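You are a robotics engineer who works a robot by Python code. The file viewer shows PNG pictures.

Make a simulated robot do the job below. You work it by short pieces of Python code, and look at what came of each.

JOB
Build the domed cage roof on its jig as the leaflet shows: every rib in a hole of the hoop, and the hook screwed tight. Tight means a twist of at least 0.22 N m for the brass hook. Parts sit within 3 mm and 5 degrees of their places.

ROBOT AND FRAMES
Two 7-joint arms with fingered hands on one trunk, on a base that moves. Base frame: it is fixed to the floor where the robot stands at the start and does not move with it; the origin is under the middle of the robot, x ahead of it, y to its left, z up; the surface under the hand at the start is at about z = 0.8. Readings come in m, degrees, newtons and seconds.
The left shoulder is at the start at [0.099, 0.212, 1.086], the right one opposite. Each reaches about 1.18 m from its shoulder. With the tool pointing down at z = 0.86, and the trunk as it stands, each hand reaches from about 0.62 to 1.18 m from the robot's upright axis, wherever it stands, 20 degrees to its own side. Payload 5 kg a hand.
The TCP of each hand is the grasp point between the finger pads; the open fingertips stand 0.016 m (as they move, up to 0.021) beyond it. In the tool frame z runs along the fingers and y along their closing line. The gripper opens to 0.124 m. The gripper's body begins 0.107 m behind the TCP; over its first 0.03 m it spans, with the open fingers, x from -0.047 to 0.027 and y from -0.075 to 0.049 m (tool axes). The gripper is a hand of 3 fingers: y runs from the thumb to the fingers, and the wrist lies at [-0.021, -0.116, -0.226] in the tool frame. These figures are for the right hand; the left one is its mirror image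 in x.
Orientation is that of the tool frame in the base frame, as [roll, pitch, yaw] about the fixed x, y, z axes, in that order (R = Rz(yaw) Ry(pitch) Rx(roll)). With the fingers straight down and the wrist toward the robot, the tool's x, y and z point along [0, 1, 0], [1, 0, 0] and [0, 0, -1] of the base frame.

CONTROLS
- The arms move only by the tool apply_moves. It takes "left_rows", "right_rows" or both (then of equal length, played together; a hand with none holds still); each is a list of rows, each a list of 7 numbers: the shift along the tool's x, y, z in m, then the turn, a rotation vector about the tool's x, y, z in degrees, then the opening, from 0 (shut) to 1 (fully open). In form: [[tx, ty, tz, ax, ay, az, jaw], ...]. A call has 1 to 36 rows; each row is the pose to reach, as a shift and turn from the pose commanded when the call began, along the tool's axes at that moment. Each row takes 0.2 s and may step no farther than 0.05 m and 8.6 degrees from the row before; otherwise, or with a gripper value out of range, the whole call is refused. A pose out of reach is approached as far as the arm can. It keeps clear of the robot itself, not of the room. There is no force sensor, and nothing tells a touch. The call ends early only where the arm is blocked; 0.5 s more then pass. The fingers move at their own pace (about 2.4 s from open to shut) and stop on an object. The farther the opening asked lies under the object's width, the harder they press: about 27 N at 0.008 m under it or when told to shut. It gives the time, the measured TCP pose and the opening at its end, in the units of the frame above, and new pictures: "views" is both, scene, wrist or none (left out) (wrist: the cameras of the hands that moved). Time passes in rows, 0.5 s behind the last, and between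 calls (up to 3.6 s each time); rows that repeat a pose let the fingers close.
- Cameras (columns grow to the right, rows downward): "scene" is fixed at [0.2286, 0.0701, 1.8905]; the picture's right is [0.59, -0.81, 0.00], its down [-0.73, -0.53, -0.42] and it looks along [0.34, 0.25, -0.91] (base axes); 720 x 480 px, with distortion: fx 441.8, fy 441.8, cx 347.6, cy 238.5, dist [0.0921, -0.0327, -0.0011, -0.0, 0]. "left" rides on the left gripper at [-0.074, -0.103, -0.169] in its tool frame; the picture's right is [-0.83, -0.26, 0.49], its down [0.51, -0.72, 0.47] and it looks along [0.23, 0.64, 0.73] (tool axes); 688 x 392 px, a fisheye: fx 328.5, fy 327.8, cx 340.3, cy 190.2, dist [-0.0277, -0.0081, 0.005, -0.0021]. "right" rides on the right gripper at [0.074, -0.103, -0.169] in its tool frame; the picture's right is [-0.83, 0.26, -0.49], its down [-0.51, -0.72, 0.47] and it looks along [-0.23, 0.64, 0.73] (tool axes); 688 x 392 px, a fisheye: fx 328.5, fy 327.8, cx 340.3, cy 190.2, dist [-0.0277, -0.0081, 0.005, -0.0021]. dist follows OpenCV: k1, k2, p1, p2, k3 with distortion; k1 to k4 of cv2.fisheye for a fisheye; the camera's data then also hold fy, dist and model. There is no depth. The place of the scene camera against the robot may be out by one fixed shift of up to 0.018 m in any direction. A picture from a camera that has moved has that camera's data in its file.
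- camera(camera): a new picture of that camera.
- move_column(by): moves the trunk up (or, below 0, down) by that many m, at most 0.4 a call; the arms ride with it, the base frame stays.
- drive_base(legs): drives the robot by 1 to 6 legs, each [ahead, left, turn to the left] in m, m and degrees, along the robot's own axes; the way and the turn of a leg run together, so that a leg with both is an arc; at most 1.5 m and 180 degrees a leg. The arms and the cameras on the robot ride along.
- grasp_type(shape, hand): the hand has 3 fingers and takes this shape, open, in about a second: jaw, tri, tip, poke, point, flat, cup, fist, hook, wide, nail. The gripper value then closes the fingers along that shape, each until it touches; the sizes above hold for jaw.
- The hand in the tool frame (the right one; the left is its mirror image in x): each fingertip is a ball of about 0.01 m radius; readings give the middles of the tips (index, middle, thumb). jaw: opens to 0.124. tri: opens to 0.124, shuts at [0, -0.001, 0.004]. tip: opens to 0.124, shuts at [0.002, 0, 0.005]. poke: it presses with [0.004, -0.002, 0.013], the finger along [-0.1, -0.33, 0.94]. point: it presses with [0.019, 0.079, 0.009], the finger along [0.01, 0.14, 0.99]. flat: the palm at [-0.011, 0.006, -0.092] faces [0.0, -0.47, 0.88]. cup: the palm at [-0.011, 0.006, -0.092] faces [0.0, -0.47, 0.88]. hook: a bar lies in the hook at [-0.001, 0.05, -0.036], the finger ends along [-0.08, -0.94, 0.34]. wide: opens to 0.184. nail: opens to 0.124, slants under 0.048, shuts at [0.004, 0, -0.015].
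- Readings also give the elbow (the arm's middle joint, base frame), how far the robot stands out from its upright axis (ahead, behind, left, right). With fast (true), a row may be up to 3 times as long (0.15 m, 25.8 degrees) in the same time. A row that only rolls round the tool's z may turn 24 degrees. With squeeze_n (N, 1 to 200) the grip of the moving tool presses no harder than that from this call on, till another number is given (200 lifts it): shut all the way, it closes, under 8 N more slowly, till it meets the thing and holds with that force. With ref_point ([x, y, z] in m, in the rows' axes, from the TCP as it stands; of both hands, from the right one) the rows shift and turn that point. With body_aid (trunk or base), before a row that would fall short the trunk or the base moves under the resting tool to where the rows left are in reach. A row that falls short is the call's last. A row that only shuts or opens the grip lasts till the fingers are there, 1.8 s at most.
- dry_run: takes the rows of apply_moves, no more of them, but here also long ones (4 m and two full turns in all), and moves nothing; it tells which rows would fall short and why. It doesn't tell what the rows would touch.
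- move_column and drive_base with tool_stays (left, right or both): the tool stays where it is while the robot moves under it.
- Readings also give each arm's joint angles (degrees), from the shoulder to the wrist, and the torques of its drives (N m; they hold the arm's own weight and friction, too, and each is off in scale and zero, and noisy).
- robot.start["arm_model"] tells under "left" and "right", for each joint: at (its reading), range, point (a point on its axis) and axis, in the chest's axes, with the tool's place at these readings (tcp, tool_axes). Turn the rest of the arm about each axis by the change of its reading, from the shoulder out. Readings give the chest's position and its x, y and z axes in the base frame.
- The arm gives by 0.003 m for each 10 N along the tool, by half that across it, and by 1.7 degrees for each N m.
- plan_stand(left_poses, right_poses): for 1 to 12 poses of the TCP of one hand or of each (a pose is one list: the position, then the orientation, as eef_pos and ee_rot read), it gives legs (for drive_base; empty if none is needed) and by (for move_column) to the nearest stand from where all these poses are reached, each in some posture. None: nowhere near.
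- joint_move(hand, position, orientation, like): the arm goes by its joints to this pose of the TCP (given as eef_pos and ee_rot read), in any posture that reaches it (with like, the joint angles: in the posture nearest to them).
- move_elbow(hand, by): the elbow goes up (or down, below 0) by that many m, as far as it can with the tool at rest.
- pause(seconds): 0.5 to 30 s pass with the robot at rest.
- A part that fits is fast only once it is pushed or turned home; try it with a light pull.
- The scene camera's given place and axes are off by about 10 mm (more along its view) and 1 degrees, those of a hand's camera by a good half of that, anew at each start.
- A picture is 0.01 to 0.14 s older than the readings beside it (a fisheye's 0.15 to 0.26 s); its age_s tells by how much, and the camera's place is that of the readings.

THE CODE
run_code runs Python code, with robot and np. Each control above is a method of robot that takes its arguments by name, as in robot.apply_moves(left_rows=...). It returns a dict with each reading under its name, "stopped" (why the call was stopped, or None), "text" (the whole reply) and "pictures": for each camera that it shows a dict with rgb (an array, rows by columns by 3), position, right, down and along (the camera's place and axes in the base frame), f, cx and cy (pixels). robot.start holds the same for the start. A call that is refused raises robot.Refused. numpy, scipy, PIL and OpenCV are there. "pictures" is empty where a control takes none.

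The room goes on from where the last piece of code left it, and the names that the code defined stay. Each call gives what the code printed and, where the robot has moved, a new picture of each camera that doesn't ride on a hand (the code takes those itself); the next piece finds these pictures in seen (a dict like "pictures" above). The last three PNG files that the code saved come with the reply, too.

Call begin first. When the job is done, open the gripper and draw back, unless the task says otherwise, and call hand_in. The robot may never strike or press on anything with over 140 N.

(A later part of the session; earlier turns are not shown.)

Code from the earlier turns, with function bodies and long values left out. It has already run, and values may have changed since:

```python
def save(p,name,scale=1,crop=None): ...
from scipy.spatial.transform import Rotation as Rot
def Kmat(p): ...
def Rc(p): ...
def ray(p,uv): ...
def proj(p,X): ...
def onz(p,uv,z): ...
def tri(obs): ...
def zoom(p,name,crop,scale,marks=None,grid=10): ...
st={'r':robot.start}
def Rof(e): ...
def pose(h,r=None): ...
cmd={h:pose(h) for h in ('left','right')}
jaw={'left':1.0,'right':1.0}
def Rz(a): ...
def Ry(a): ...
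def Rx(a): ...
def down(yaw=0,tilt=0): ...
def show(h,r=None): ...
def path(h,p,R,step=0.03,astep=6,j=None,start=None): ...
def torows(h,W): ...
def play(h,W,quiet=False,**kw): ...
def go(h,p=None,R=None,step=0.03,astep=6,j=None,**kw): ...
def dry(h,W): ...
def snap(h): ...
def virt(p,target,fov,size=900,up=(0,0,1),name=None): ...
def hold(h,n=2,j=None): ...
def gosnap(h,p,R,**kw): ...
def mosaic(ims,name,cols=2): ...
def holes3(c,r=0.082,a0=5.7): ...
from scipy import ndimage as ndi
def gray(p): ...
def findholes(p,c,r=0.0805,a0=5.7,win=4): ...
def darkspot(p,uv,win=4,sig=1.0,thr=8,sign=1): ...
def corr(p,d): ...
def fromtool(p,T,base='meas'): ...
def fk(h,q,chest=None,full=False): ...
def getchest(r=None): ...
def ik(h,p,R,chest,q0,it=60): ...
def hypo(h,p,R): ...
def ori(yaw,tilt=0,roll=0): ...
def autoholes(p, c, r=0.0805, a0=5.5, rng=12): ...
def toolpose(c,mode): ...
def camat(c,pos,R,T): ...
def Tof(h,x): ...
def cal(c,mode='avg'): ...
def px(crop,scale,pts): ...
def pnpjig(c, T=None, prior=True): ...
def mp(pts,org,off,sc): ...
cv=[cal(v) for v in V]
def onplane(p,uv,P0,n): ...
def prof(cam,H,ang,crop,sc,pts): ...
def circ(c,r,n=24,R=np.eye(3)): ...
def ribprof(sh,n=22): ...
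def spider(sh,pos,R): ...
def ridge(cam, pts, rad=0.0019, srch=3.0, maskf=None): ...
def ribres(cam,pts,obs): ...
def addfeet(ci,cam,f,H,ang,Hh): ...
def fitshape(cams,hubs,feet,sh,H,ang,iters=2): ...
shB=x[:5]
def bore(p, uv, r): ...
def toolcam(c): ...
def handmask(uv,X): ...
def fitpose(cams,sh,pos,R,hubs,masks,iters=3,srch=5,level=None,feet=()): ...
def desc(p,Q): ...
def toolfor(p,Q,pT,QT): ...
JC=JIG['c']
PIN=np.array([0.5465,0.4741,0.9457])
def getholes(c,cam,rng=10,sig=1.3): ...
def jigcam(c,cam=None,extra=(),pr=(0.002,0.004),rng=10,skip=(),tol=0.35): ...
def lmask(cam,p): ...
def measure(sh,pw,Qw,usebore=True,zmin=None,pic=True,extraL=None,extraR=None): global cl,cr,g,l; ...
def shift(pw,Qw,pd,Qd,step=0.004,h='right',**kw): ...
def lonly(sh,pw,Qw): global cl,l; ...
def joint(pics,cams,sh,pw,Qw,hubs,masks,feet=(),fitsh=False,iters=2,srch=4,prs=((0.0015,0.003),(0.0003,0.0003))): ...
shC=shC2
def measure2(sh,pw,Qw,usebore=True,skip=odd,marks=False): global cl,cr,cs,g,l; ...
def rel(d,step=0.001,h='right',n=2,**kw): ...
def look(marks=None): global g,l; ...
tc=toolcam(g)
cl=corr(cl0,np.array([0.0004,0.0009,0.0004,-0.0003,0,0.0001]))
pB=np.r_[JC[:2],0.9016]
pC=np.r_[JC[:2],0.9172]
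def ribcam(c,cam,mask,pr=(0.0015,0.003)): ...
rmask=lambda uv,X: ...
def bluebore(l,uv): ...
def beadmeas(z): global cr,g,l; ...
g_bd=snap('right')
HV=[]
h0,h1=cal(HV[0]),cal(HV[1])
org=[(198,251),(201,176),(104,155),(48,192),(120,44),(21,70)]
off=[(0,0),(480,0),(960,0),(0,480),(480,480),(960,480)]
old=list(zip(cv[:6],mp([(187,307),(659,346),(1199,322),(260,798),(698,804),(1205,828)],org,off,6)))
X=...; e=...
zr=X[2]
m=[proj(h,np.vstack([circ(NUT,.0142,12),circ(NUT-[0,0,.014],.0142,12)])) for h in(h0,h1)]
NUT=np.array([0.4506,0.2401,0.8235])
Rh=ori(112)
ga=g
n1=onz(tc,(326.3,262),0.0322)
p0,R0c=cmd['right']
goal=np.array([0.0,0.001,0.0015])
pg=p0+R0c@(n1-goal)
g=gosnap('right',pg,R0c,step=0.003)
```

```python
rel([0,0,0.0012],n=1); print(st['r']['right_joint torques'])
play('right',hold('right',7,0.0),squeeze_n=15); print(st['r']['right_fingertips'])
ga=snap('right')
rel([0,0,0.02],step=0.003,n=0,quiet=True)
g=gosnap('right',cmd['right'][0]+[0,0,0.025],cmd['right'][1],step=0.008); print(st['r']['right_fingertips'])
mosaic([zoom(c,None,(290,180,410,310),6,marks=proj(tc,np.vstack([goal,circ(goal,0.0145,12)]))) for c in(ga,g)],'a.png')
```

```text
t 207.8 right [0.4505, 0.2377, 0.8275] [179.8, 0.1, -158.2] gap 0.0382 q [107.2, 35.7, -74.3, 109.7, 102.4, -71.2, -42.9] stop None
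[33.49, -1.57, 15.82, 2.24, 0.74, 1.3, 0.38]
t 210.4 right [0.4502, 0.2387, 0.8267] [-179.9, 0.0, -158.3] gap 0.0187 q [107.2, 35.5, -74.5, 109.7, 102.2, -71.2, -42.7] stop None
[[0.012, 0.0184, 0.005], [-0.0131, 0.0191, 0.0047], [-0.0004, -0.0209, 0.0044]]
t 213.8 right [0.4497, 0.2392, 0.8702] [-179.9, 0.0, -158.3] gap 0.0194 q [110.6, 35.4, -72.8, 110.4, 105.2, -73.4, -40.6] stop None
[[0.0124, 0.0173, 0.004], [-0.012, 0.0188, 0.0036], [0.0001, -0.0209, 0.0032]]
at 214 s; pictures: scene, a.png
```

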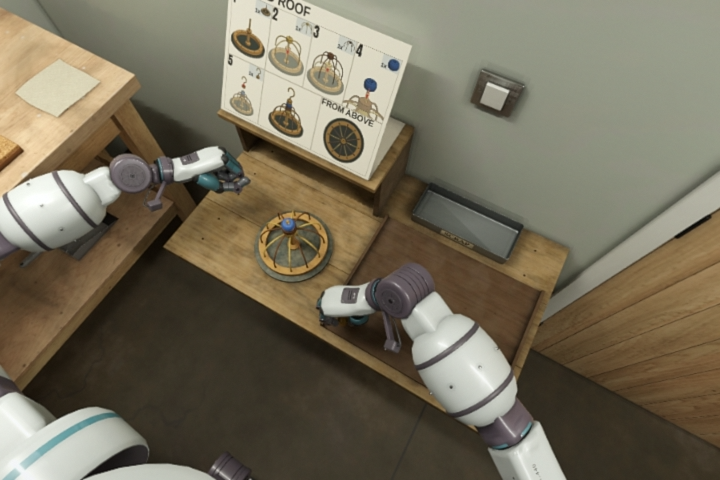

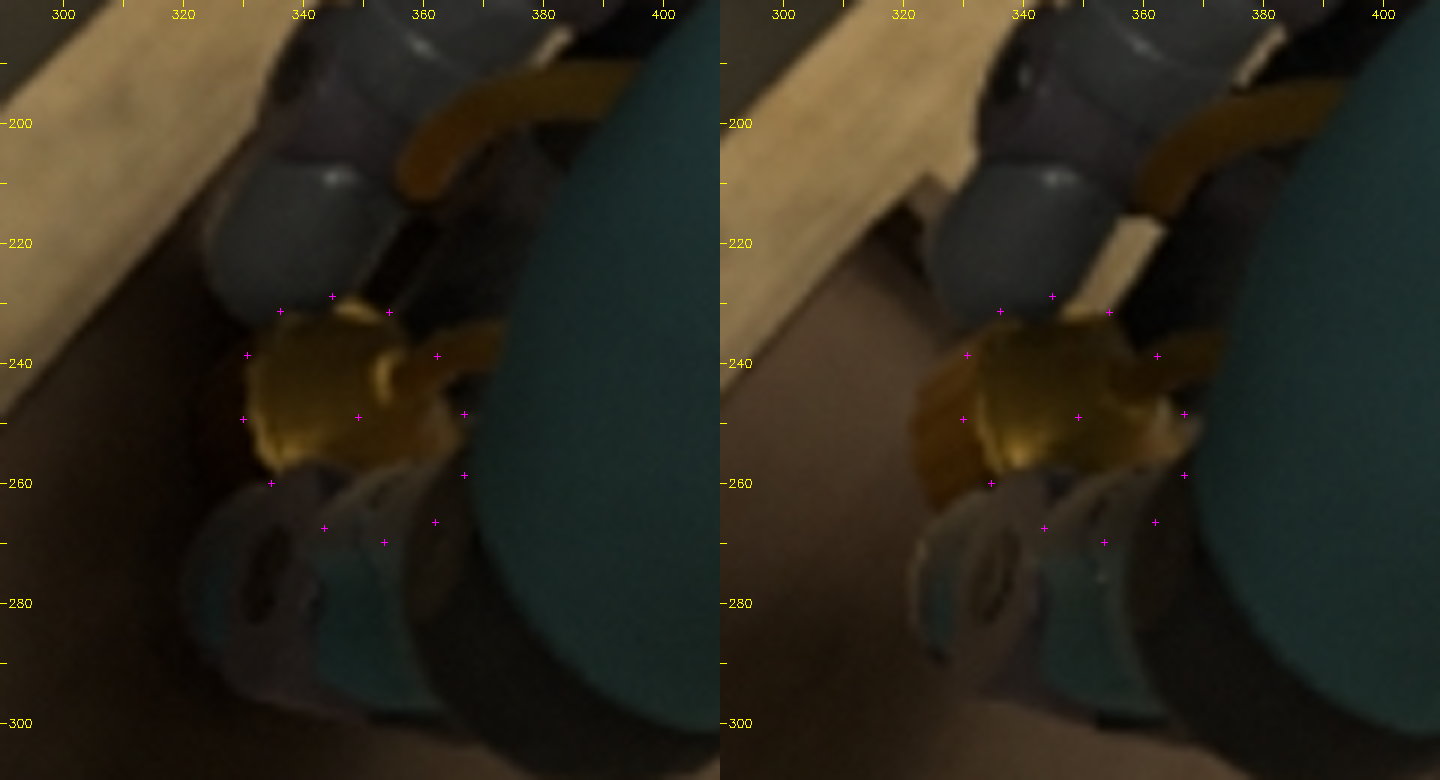

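```python
go('right',[0.45,0.24,1.0],None,step=0.02,quiet=True)
Rh=ori(90)
go('right',np.r_[PIN[:2],1.0],Rh,step=0.025,quiet=True)
g1=gosnap('right',np.r_[PIN[:2],0.972],Rh,step=0.008); l1=snap('left')
g=gosnap('right',np.r_[PIN[:2],0.972],ori(35),step=0.008); l=snap('left')
ax=np.array([np.r_[PIN[:2],z] for z in np.arange(0.9457,1.04,0.01)])
mosaic([zoom(c,None,(450,0,600,170),5,marks=proj(cl,ax)) for c in(l1,l)],'a.png')
mosaic([zoom(c,None,(290,180,410,310),6) for c in(g1,g)],'b.png')
```

```text
t 220.0 right [0.5469, 0.4734, 0.9723] [179.8, 0.0, 179.8] gap 0.0181 q [124.1, 8.7, -76.8, 84.5, 96.9, -66.8, -15.3] stop None
t 222.5 right [0.5478, 0.4738, 0.9727] [-180.0, 0.0, 124.6] gap 0.0179 q [133.5, 8.7, -86.5, 97.2, 67.5, -72.7, 58.1] stop None
at 223 s; pictures: scene, a.png, b.png
```

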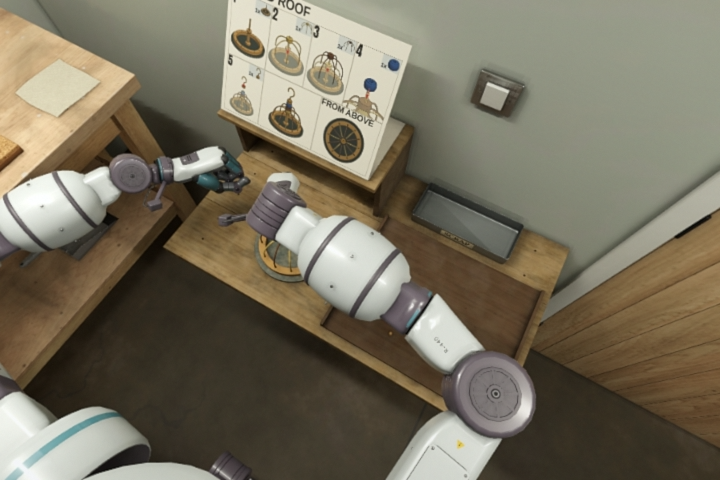

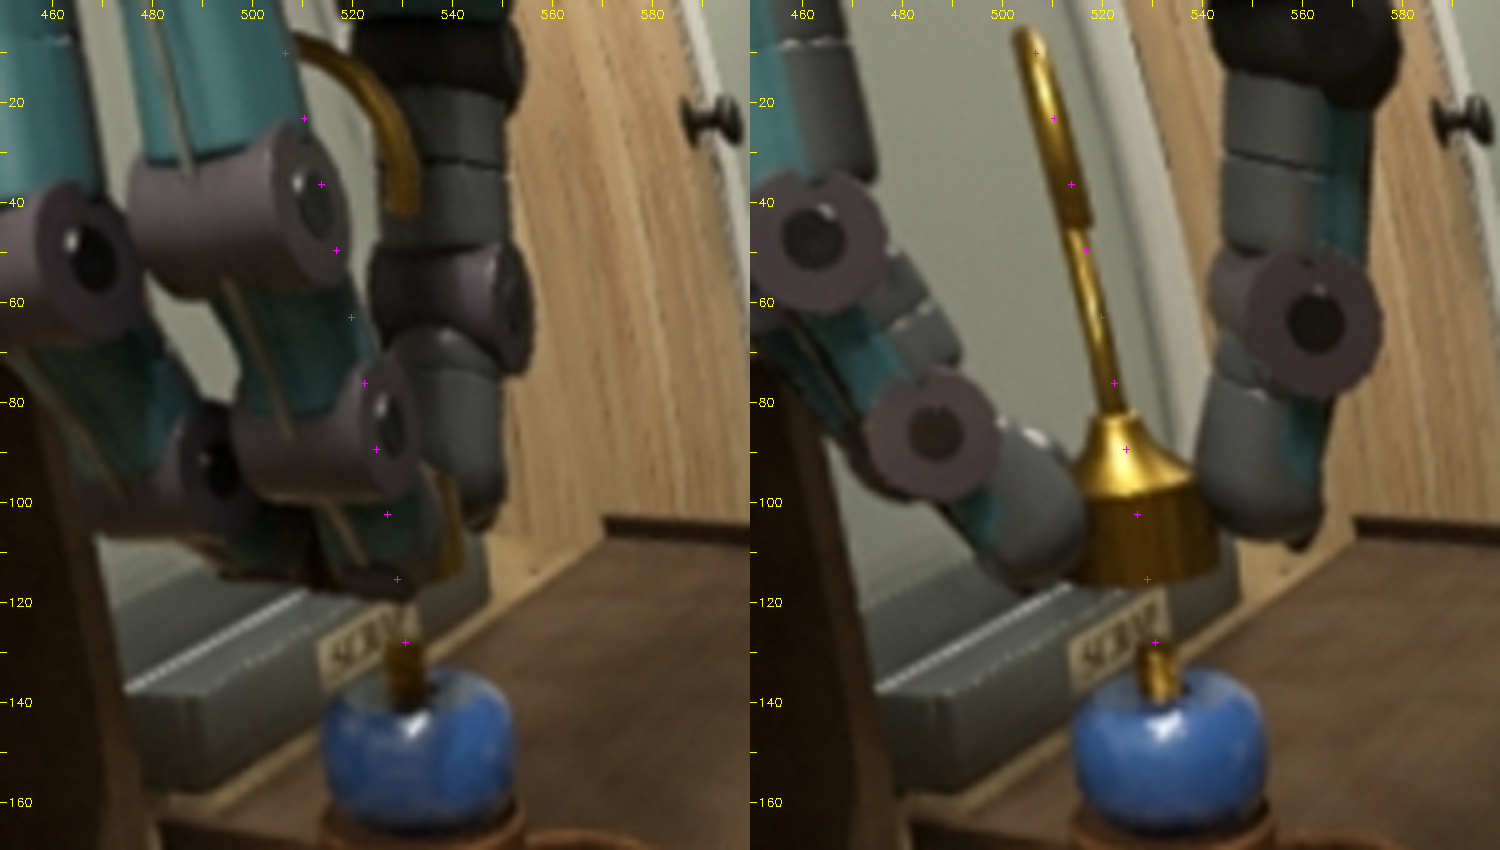

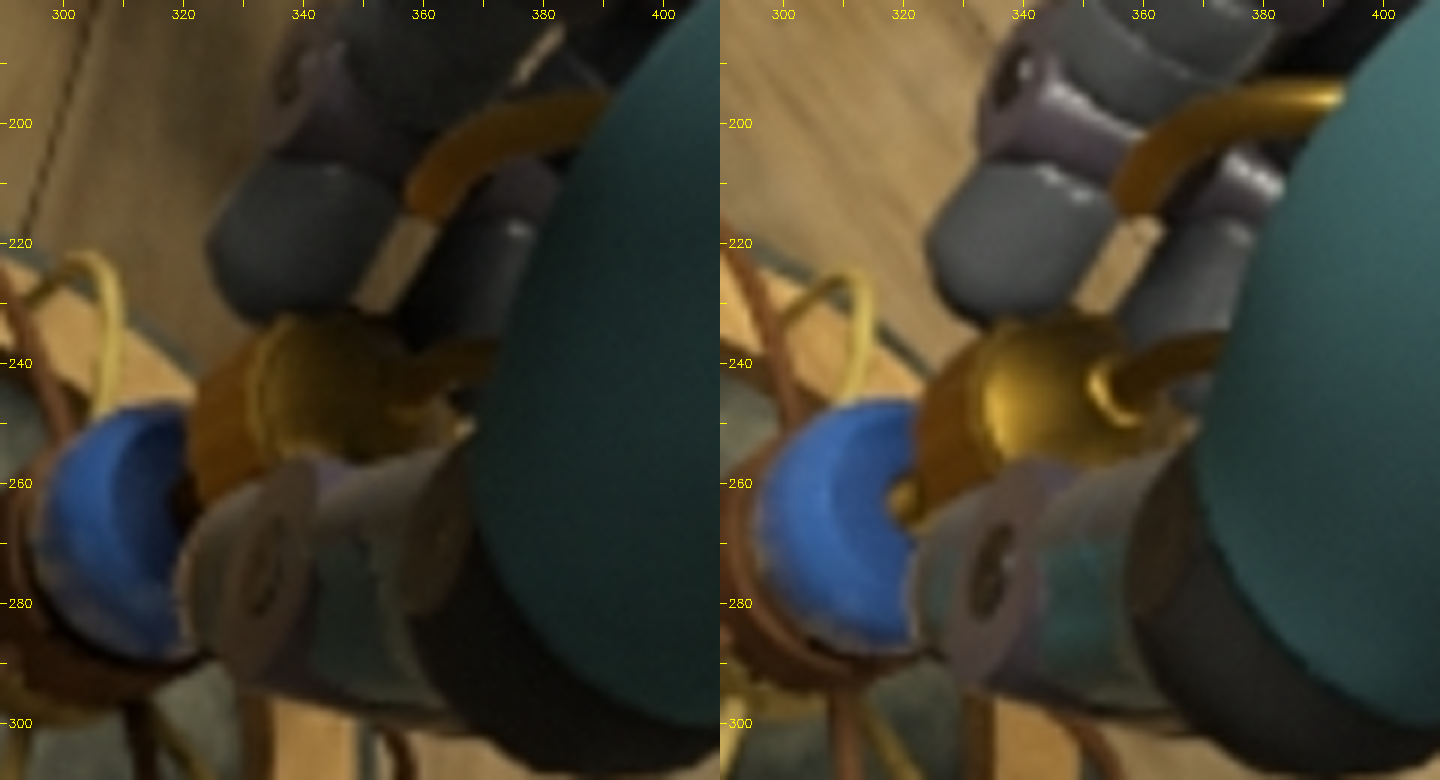

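```python
# reference geometry while it stood on the tray
def rel2(cams,A,B):
    XA,_=tri(list(zip(cams,A))); 
    cs_=[]
    for c,u in zip(cams,A):
        d=ray(c,u); q=dict(c); t=(XA-c['position'])@d; q['position']=XA-t*d; cs_.append(q)
    XB,e=tri(list(zip(cs_,B))); return XA,XB-XA,np.abs(e).max()
cams=[h0,h1,cv[4],cv[5],cv[3]]
cone=[px((233,192),6,(311,400)),px((214,183),6,(304,411)),px((120,44),6,(226,295)),px((21,70),6,(247,318)),px((48,192),6,(254,289))]
end=[px((233,192),6,(286,288)),px((214,183),6,(291,354)),px((120,44),6,(186,203)),px((21,70),6,(190,234)),px((48,192),6,(153,246))]
rimc=[px((233,192),6,(284,433)),px((214,183),6,(280,446)),px((120,44),6,(218,324)),px((21,70),6,(245,348)),px((48,192),6,(260,318))]
XA,d,e=rel2(cams,cone,end); print(XA,d,np.hypot(*d[:2]),e); dref=d
print(rel2(cams,cone,rimc))
cr=ribcam(g,cal(g),rmask)
C_,e1=tri([(cr,px((290,180),6,(404,388))),(cl,px((450,0),5,(366,418)))]); E_,e2=tri([(cr,px((290,180),6,(415,205))),(cl,px((450,0),5,(328,222)))])
print('cone',C_-np.r_[PIN[:2],0],e1,'end',E_-C_,np.hypot(*(E_-C_)[:2]),e2)
print('elev ref',np.degrees(np.arctan2(dref[2],np.hypot(*dref[:2]))),'now',np.degrees(np.arctan2((E_-C_)[2],np.hypot(*(E_-C_)[:2]))))
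def nutm(c,Q=np.eye(3)): return np.vstack([circ(c,.0045,8,Q),circ(c-Q[:,2]*0.011,.014,12,Q),circ(c-Q[:,2]*0.025,.014,12,Q)])
mosaic([zoom(g,None,(310,195,390,275),9,marks=proj(cr,nutm(C_))),zoom(l,None,(490,60,570,140),9,marks=proj(cl,nutm(C_)))],'a.png')
```

```text
[0.4514 0.2416 0.8311] [-0.0168 -0.0076  0.0301] 0.018427333567683443 1.8680867731881392
(array([0.4514, 0.2416, 0.8311]), array([-0.0002, -0.001 , -0.0092]), np.float64(1.1371398878455352))
ribcam [57, 50] 0.43 [ 0.0044  0.0027 -0.0011  0.0033 -0.017  -0.0028]
cone [ 0.0025 -0.0023  0.98  ] [array([ 0.0742, -0.1072]), array([0.0957, 0.0554])] end [-0.0108  0.0134  0.0301] 0.017182350465374762 [array([ 0.7181, -1.1484]), array([0.9419, 0.5659])]
elev ref 58.539329607195754 now 60.28915645627168
at 223 s; pictures: a.png
```

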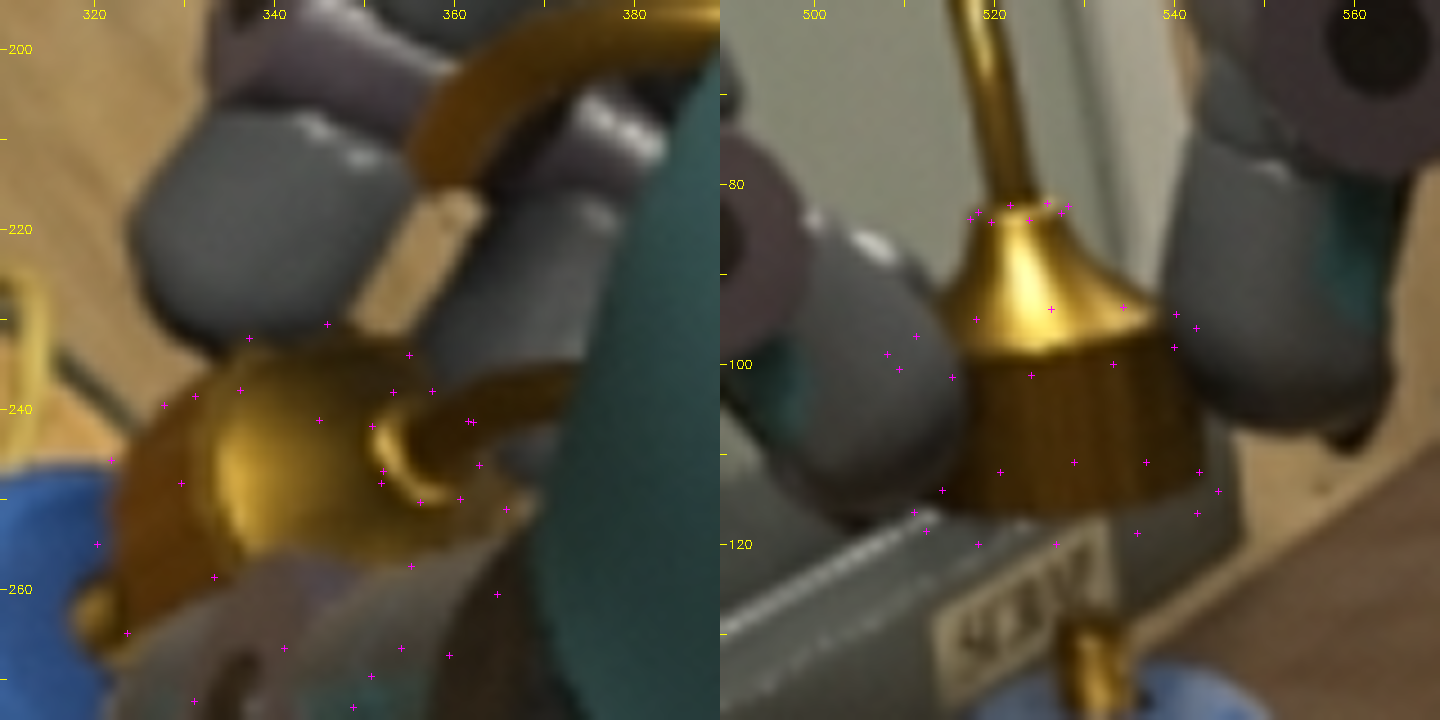

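```python
rmask=lambda uv,X: handmask(uv,X) or np.hypot(uv[0]-345,uv[1]-250)<30 or np.hypot(uv[0]-345,uv[1]-210)<28 or np.hypot(uv[0]-312,uv[1]-270)<28
cr=ribcam(g,cal(g),rmask)
allr=np.vstack([spider(shB,pB,Rz(35.6))[:,::3].reshape(-1,3),spider(shC,pC,Rz(5.6))[:,::3].reshape(-1,3),holes3(JC,0.0803,5.6),circ(np.r_[PIN[:2],0.937],0.0122,10)])
zoom(g,'a.png',(170,190,400,392),5,marks=proj(cr,allr)); zoom(l,'b.png',(430,100,640,340),4,marks=proj(cl,allr));
```

```text
ribcam [53, 50] 0.41 [ 0.0043  0.0028 -0.0012  0.0035 -0.0166 -0.0027]
at 223 s; pictures: a.png, b.png
```

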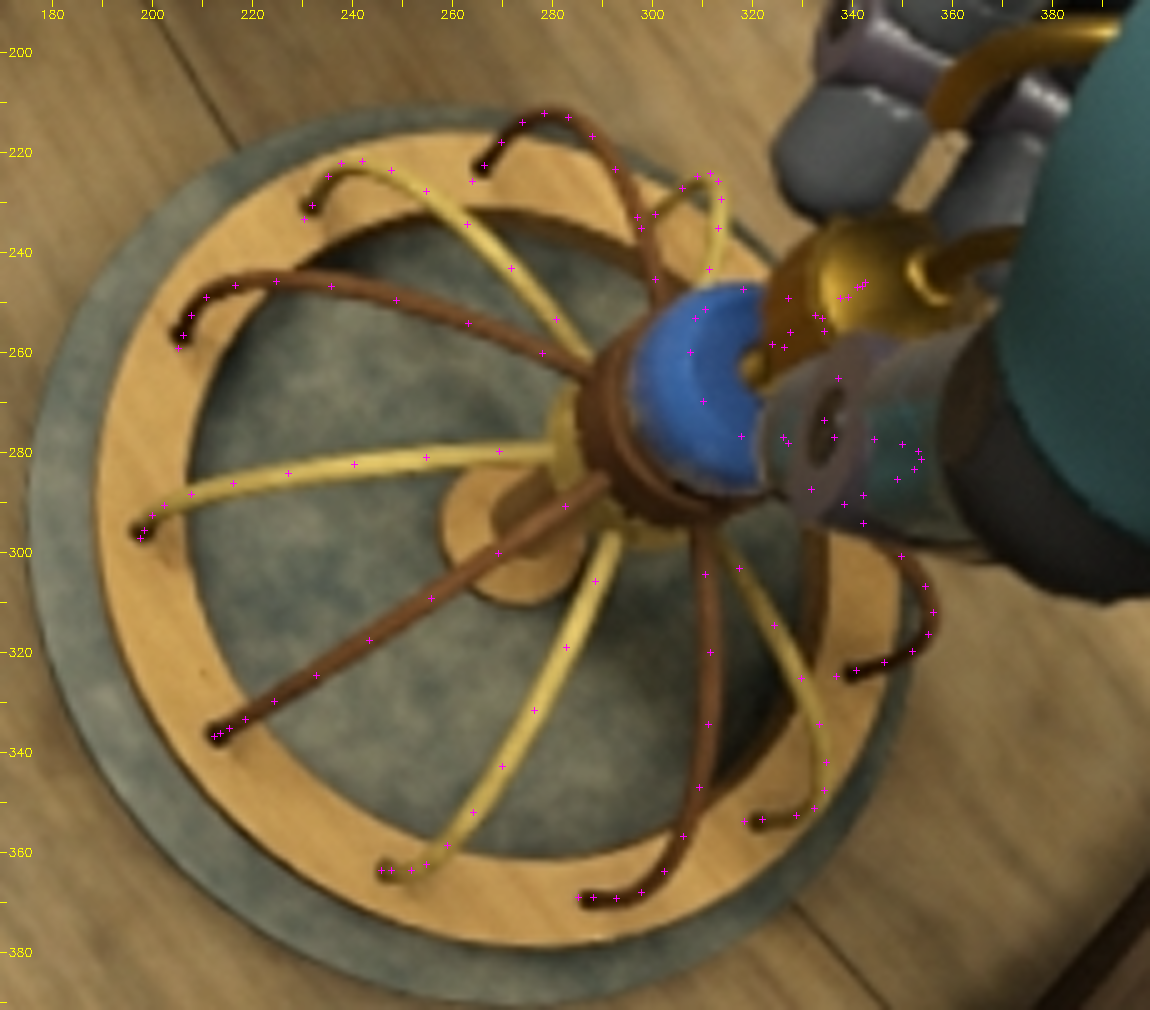

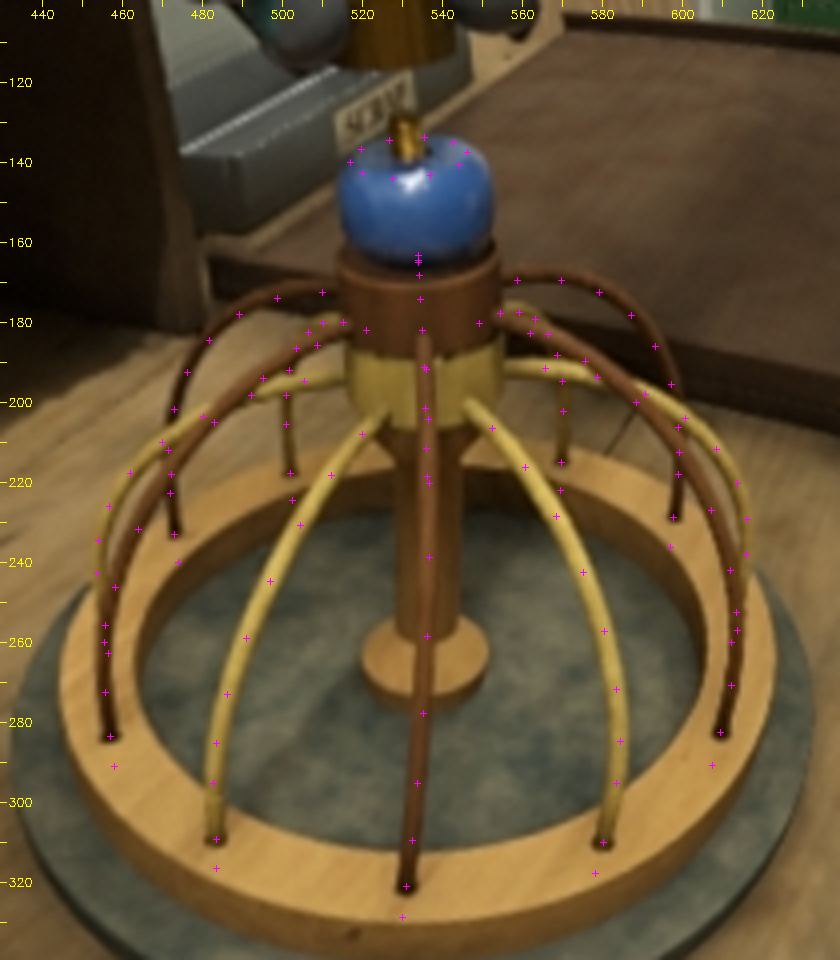

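```python
def blueedge(c,u0,angs,r0=10,r1=36):
    im=c['rgb'].astype(float); b=(im[...,2]-im[...,0])/(im.sum(2)+30); out=[]
    for a in np.radians(angs):
        s=np.arange(r0,r1,0.2); P_=np.array(u0)+s[:,None]*[np.cos(a),np.sin(a)]
        v=ndi.map_coordinates(im[...,2]-im[...,0],P_[:,::-1].T,order=1)
        dv=ndi.gaussian_filter1d(v,4,order=1); out.append(P_[dv.argmin()])
    return np.array(out)
def beadres(cam,E,cen,Rb):
    d=ray(cam,E); v=cen-cam['position']; 
    return (np.linalg.norm(np.cross(d,v),axis=1)-Rb)
crb=ribcam(g_bd,cal(g_bd),handmask,pr=(0.002,0.0007))
ub_=proj(crb,np.r_[PIN[:2],0.927]); print(ub_)
zoom(g_bd,'a.png',(int(ub_[0])-35,int(ub_[1])-35,int(ub_[0])+35,int(ub_[1])+35),12,marks=proj(crb,np.vstack([PIN,circ(PIN,0.0035,6),circ(np.r_[PIN[:2],0.937],0.0122,10),circ(np.r_[PIN[:2],0.927],0.0166,16)])))
cr=ribcam(g,cal(g),rmask,pr=(0.002,0.0007))
C_,e1=tri([(cr,px((290,180),6,(404,388))),(cl,px((450,0),5,(366,418)))]); print('cone',C_-np.r_[PIN[:2],0],e1)
zoom(g,'b.png',(285,225,365,305),11,marks=proj(cr,np.vstack([PIN,circ(np.r_[PIN[:2],0.937],0.0035,6),circ(np.r_[PIN[:2],0.937],0.0122,10),circ(np.r_[PIN[:2],0.927],0.0166,16)])));
```

```text
ribcam [56, 51] 0.22 [-0.0017  0.0009  0.0001 -0.     -0.0001 -0.0001]
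[300.4914 280.4084]
ribcam [49, 49] 0.6 [ 0.0005  0.0022 -0.0022  0.0003 -0.001  -0.0007]
cone [ 0.0022 -0.0022  0.9799] [array([ 0.3409, -0.4938]), array([0.4419, 0.26  ])]
at 223 s; pictures: a.png, b.png
```

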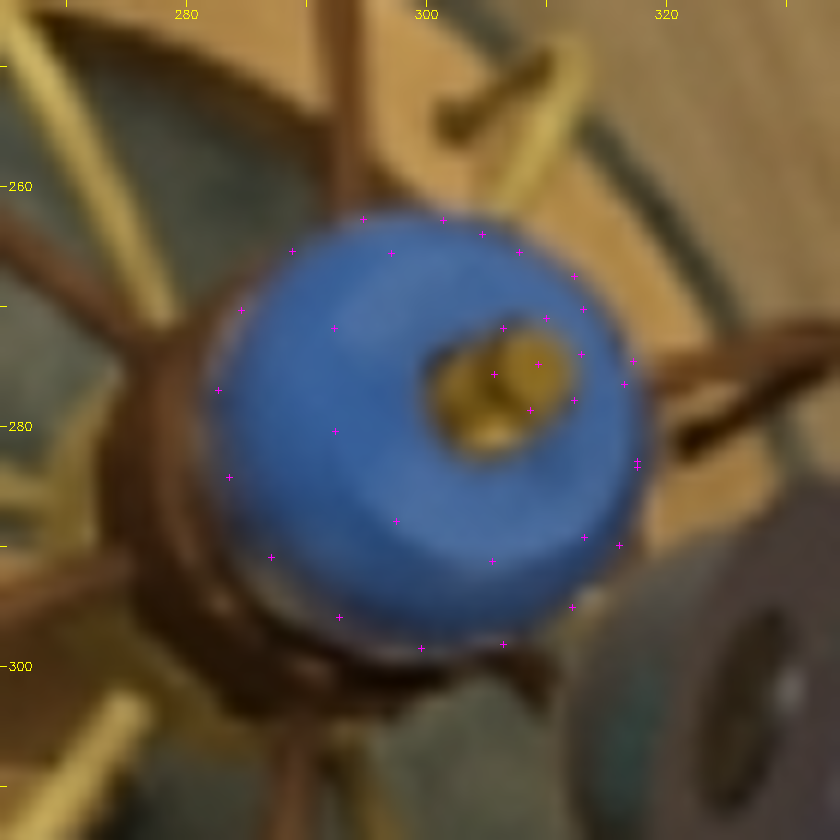

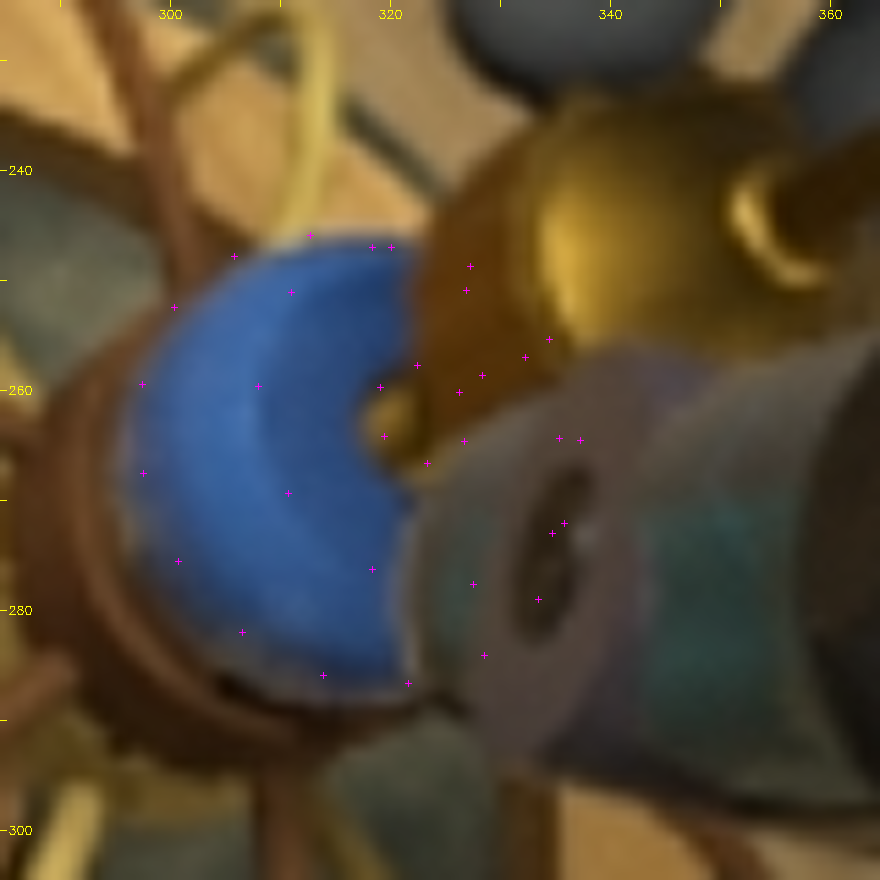

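```python
lean=np.radians(1.5)*np.array([0.6,-0.8]); zax=np.r_[lean,1]; zax/=np.linalg.norm(zax)
Qn=Rot.from_rotvec(np.cross([0,0,1],zax)).as_matrix()
nb=np.r_[PIN[:2],0]+[0.0019,-0.0015,0.957]
shift(nb,Qn,np.r_[PIN[:2],0.948],np.eye(3),step=0.003)
robot.pause(seconds=0.5)
def nutlook(zb):
    global g,l,cr
    g=snap('right'); l=snap('left'); cr=ribcam(g,cal(g),rmask,pr=(0.002,0.002))
    c=np.r_[PIN[:2],zb+0.023]
    m=np.vstack([circ(c,.0042,8),circ(c-[0,0,.009],.0138,12),circ(c-[0,0,.023],.0138,12)]); ax=[np.r_[PIN[:2],z] for z in np.arange(0.9457,1.04,0.01)]
    zoom(g,'a.png',(290,190,390,300),9,marks=proj(cr,np.vstack([m,circ(np.r_[PIN[:2],0.937],0.0122,10)]))); zoom(l,'b.png',(480,10,580,170),7,marks=proj(cl,np.vstack([m,ax])))
nutlook(0.948)
```

```text
t 223.8 right [0.5452, 0.4752, 0.9624] [180.0, 1.3, 124.8] gap 0.0179 q [133.3, 8.1, -87.3, 97.5, 66.3, -73.1, 58.6] stop None
ribcam [52, 45] 0.36 [ 0.0003  0.0006 -0.0017  0.0008 -0.0001  0.0003]
at 224 s; pictures: scene, a.png, b.png
```

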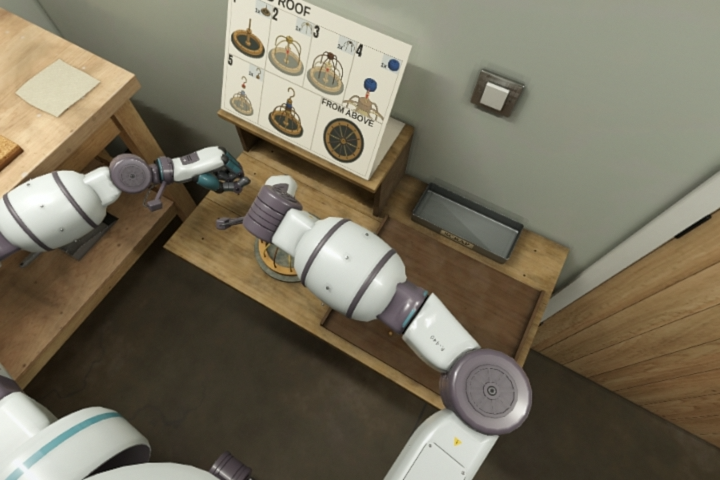

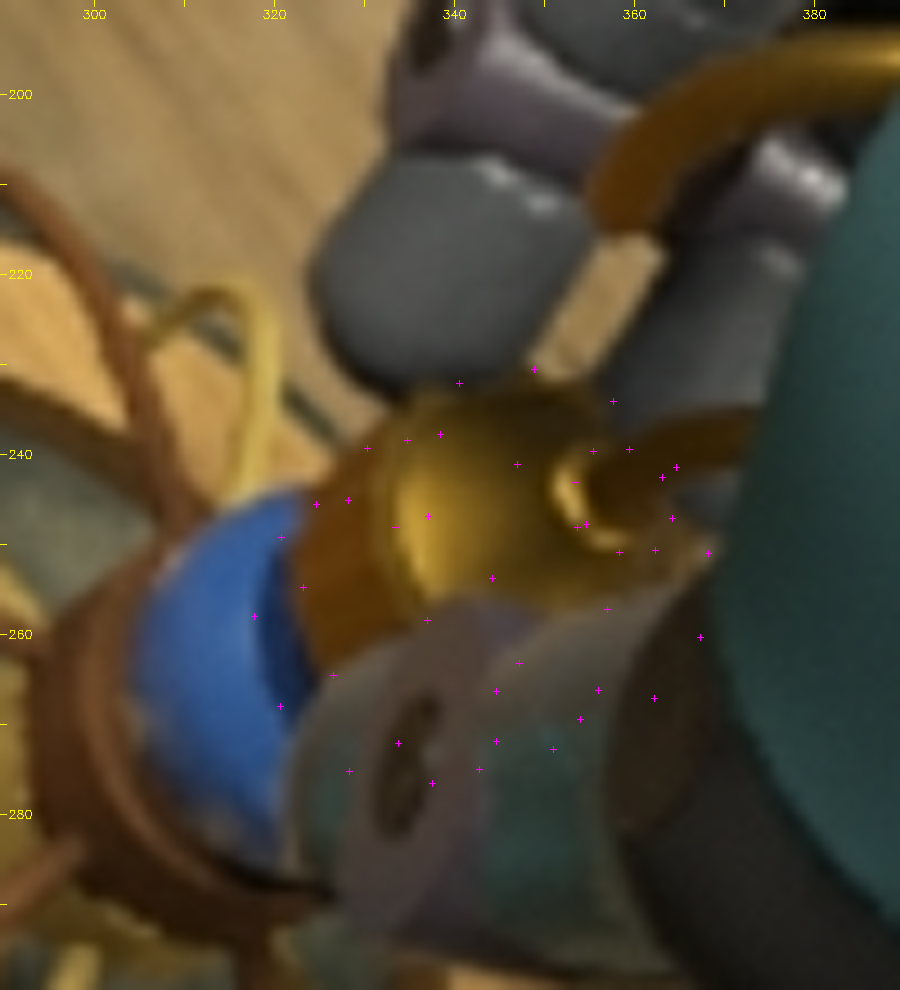

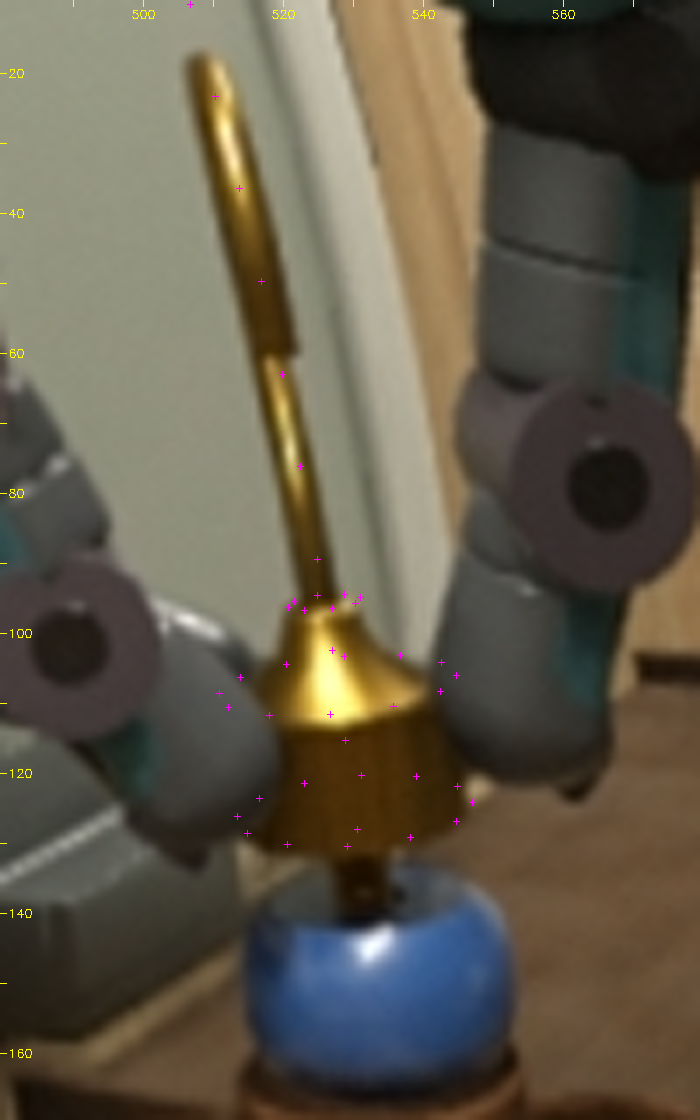

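```python
C_,e1=tri([(cr,px((290,190),9,(604,492))),(cl,px((480,10),7,(318,609)))]); print('cone',C_-np.r_[PIN[:2],0],e1,st['r']['right_joint torques'])
d=(PIN-C_)*[1,1,0]*0.8
rel(d,step=0.002,n=1,quiet=True); rel([0,0,-0.0035],step=0.0007); print(st['r']['right_joint torques'])
nutlook(0.9437)
```

```text
cone [-0.0003  0.0014  0.9704] [array([ 0.3309, -0.4379]), array([0.3988, 0.2526])] [39.13, 0.11, 19.85, -2.81, -0.95, 0.85, 0.31]
t 226.4 right [0.5459, 0.475, 0.9591] [180.0, 1.3, 124.8] gap 0.0182 q [132.9, 8.3, -87.4, 97.7, 66.0, -73.0, 58.7] stop None
[39.43, 0.7, 20.32, -3.13, -1.12, 0.64, 0.3]
ribcam [50, 41] 0.35 [-0.0005  0.0009 -0.0018  0.0006 -0.0004  0.0002]
at 226 s; pictures: scene, a.png, b.png
```

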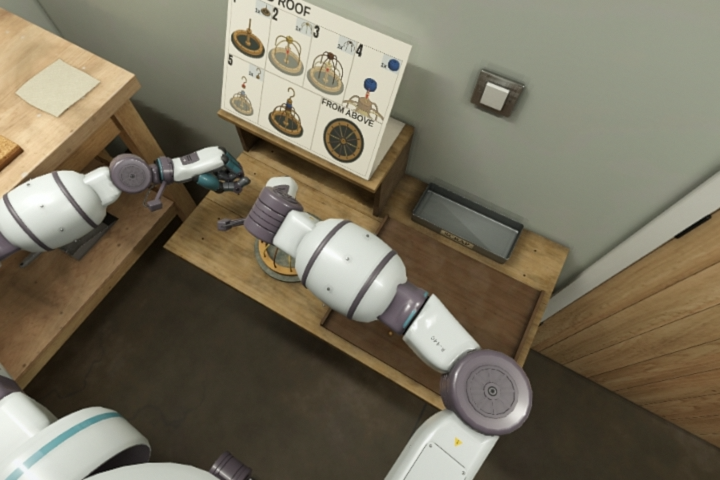

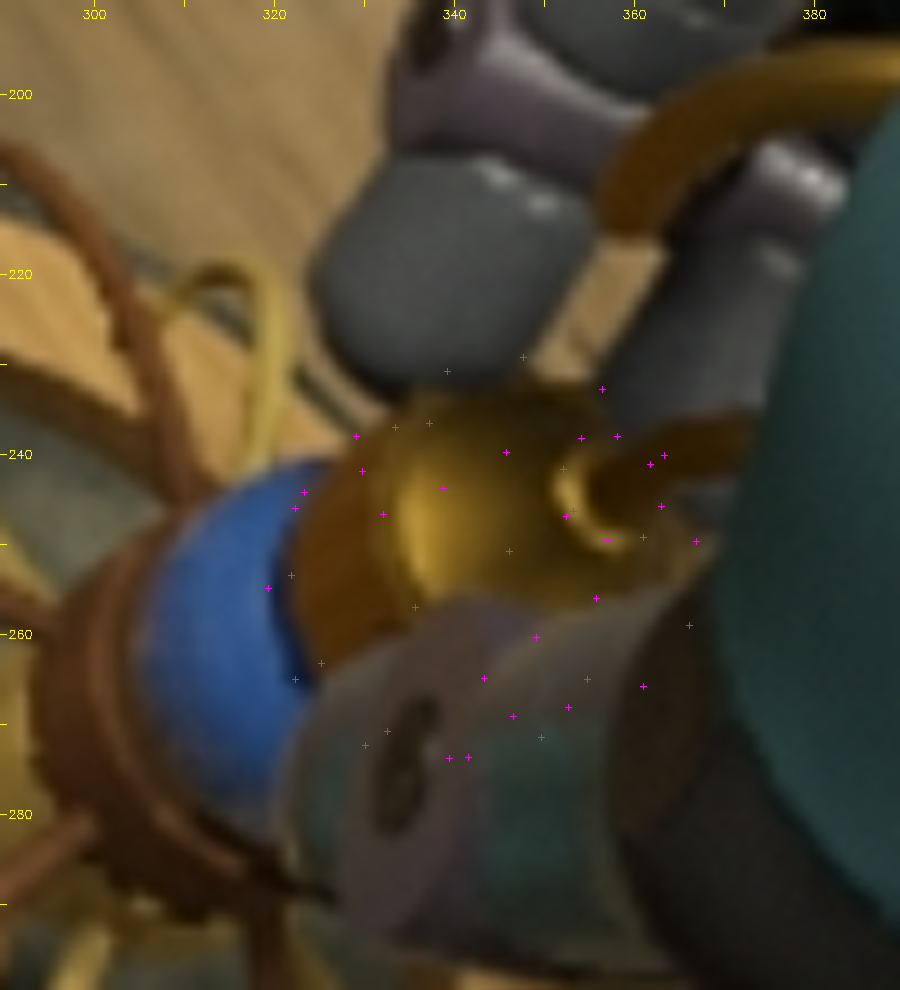

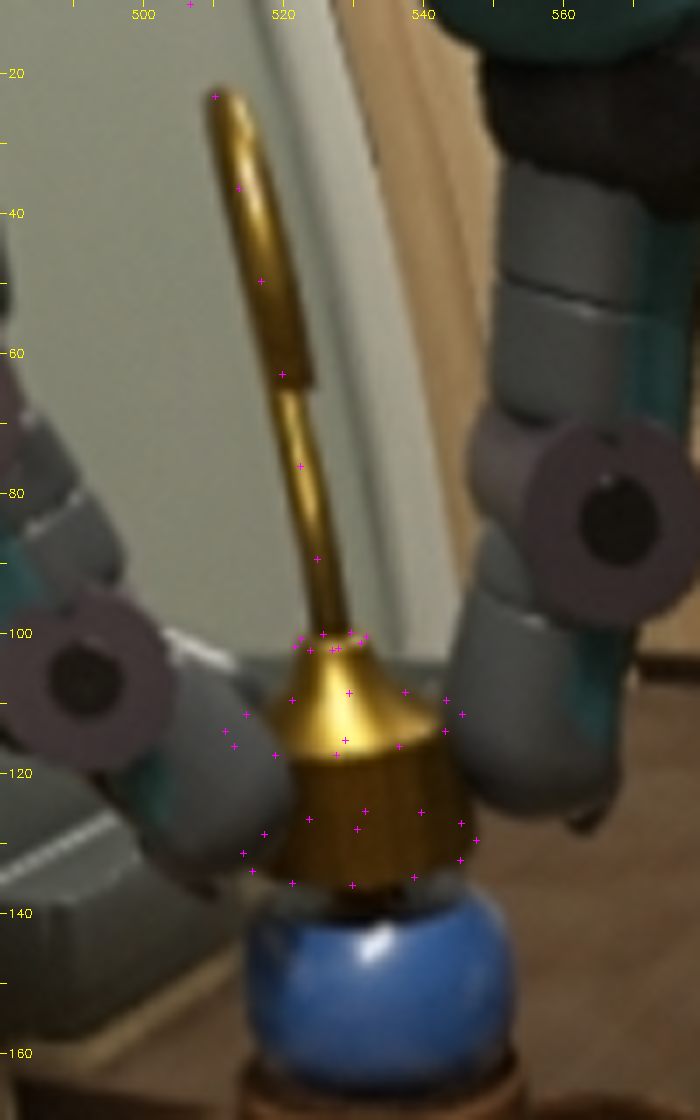

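```python
def lstrip(cs_,name='c.png',crop=(490,15,570,175),sc=5): mosaic([zoom(c,None,crop,sc) for c in cs_],name,len(cs_))
la=l
rel([0,0,-0.0012],step=0.0006); print(st['r']['right_joint torques']); lb=snap('left')
rel([0,0,-0.0012],step=0.0006); print(st['r']['right_joint torques']); lc=snap('left')
lstrip([la,lb,lc],sc=6)
```

```text
t 227.3 right [0.5454, 0.4752, 0.959] [-179.9, 1.3, 124.7] gap 0.0183 q [132.9, 8.2, -87.4, 97.7, 65.9, -73.0, 58.7] stop None
[39.17, 1.23, 20.63, -2.53, -1.09, 0.73, 0.38]
t 228.2 right [0.5454, 0.4753, 0.9587] [180.0, 1.3, 124.7] gap 0.0182 q [132.8, 8.2, -87.4, 97.6, 65.8, -72.9, 58.8] stop None
[37.31, 0.18, 17.67, -3.21, -0.78, 0.62, 0.33]
at 228 s; pictures: scene, c.png
```

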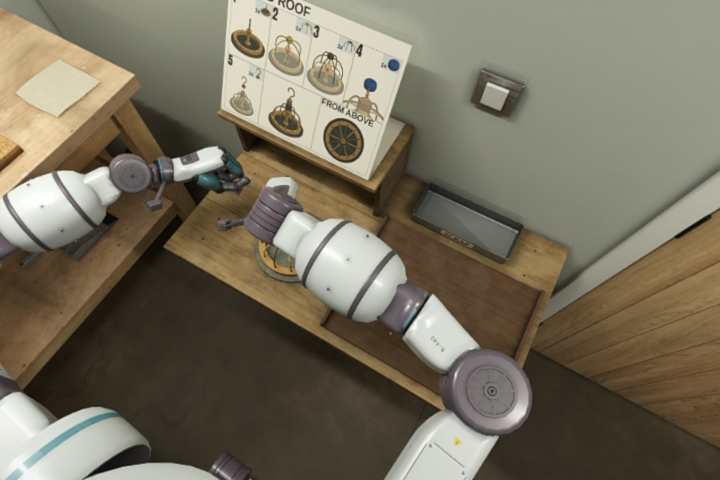

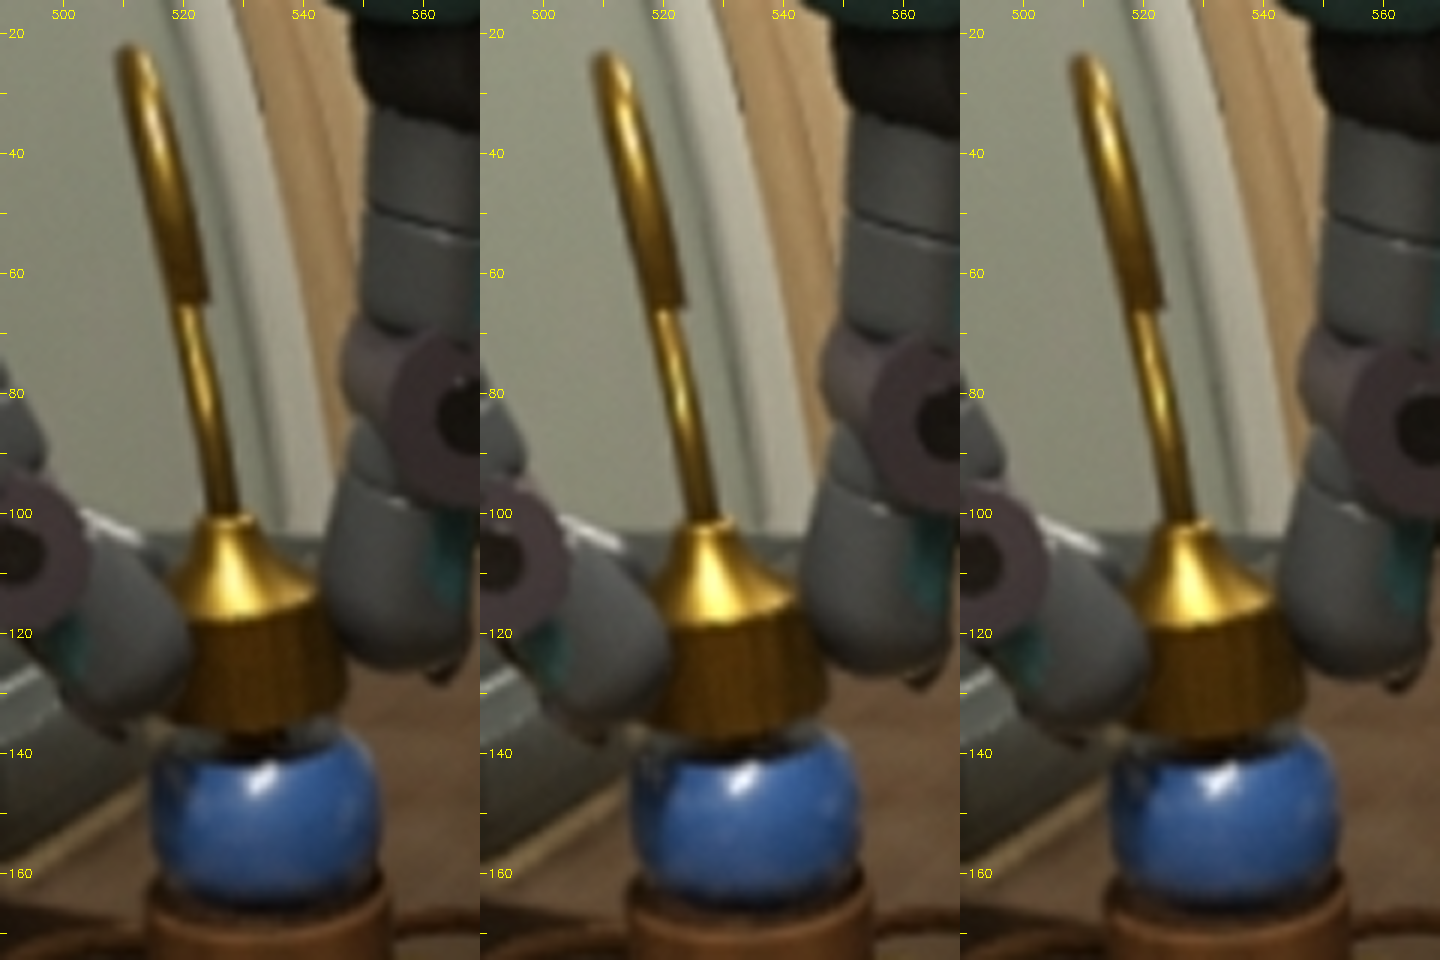

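```python
cT=onz(tc,(356.9,244.3),-0.0072); p0,R0c=cmd['right']; AX=p0+R0c@cT; print(cT,AX,p0)
def turn(deg,dz=0,step=5,axis=None,j=None):
    a=AX if axis is None else axis; p0,R0c=cmd['right']; n=int(np.ceil(abs(deg)/step)); W=[]
    for i in range(1,n+1):
        D=Rz(deg*i/n); W.append((a+D@(p0-a)+[0,0,dz*i/n],D@R0c,jaw['right'] if j is None else j))
    return W
def yaw(): 
    R=cmd['right'][1]; return np.degrees(np.arctan2(R[1,1],R[0,1]))
rel([0,0,0.0008],n=0,quiet=True)
W=turn(100); dry('right',W); play('right',W+[W[-1]]); print(st['r']['right_joint torques'],st['r']['right_fingertips'])
la=snap('left'); ga=snap('right')
rel([0,0,-0.0008],n=0,quiet=True)
W=turn(-100,-0.0005,4); play('right',W+[W[-1]]); print(st['r']['right_joint torques'],st['r']['right_fingertips'])
lb=snap('left'); gb=snap('right'); lstrip([lc,la,lb],sc=6)
mosaic([zoom(c,None,(290,190,390,300),6) for c in(ga,gb)],'a.png')
```

```text
[-0.0004  0.0014 -0.0072] [0.5458 0.4754 0.9642] [0.5446 0.4748 0.957 ]
every row is in reach
right fingertips at the last pose, as now bent (base frame): [[0.527, 0.477, 0.953], [0.543, 0.496, 0.955], [0.561, 0.459, 0.954]]
t 233.1 right [0.547, 0.4795, 0.9585] [179.6, 1.6, -135.3] gap 0.0134 q [122.5, -1.0, -72.6, 65.6, 113.9, -88.5, -66.4] stop None
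[43.48, 3.06, 14.39, 2.08, 1.0, -3.43, 0.76] [[0.0118, 0.0225, 0.0073], [-0.0126, 0.0105, 0.0031], [-0.0024, -0.0144, 0.0018]]
t 238.8 right [0.5446, 0.4723, 0.9577] [-180.0, 1.3, 125.2] gap 0.0157 q [134.7, 8.5, -89.3, 97.8, 67.4, -71.1, 59.1] stop None
[37.54, -1.8, 18.37, -4.57, -1.37, 2.3, 0.71] [[0.0122, 0.0171, 0.0057], [-0.0135, 0.0095, 0.0007], [0.0, -0.0208, 0.0043]]
at 239 s; pictures: scene, c.png, a.png
```

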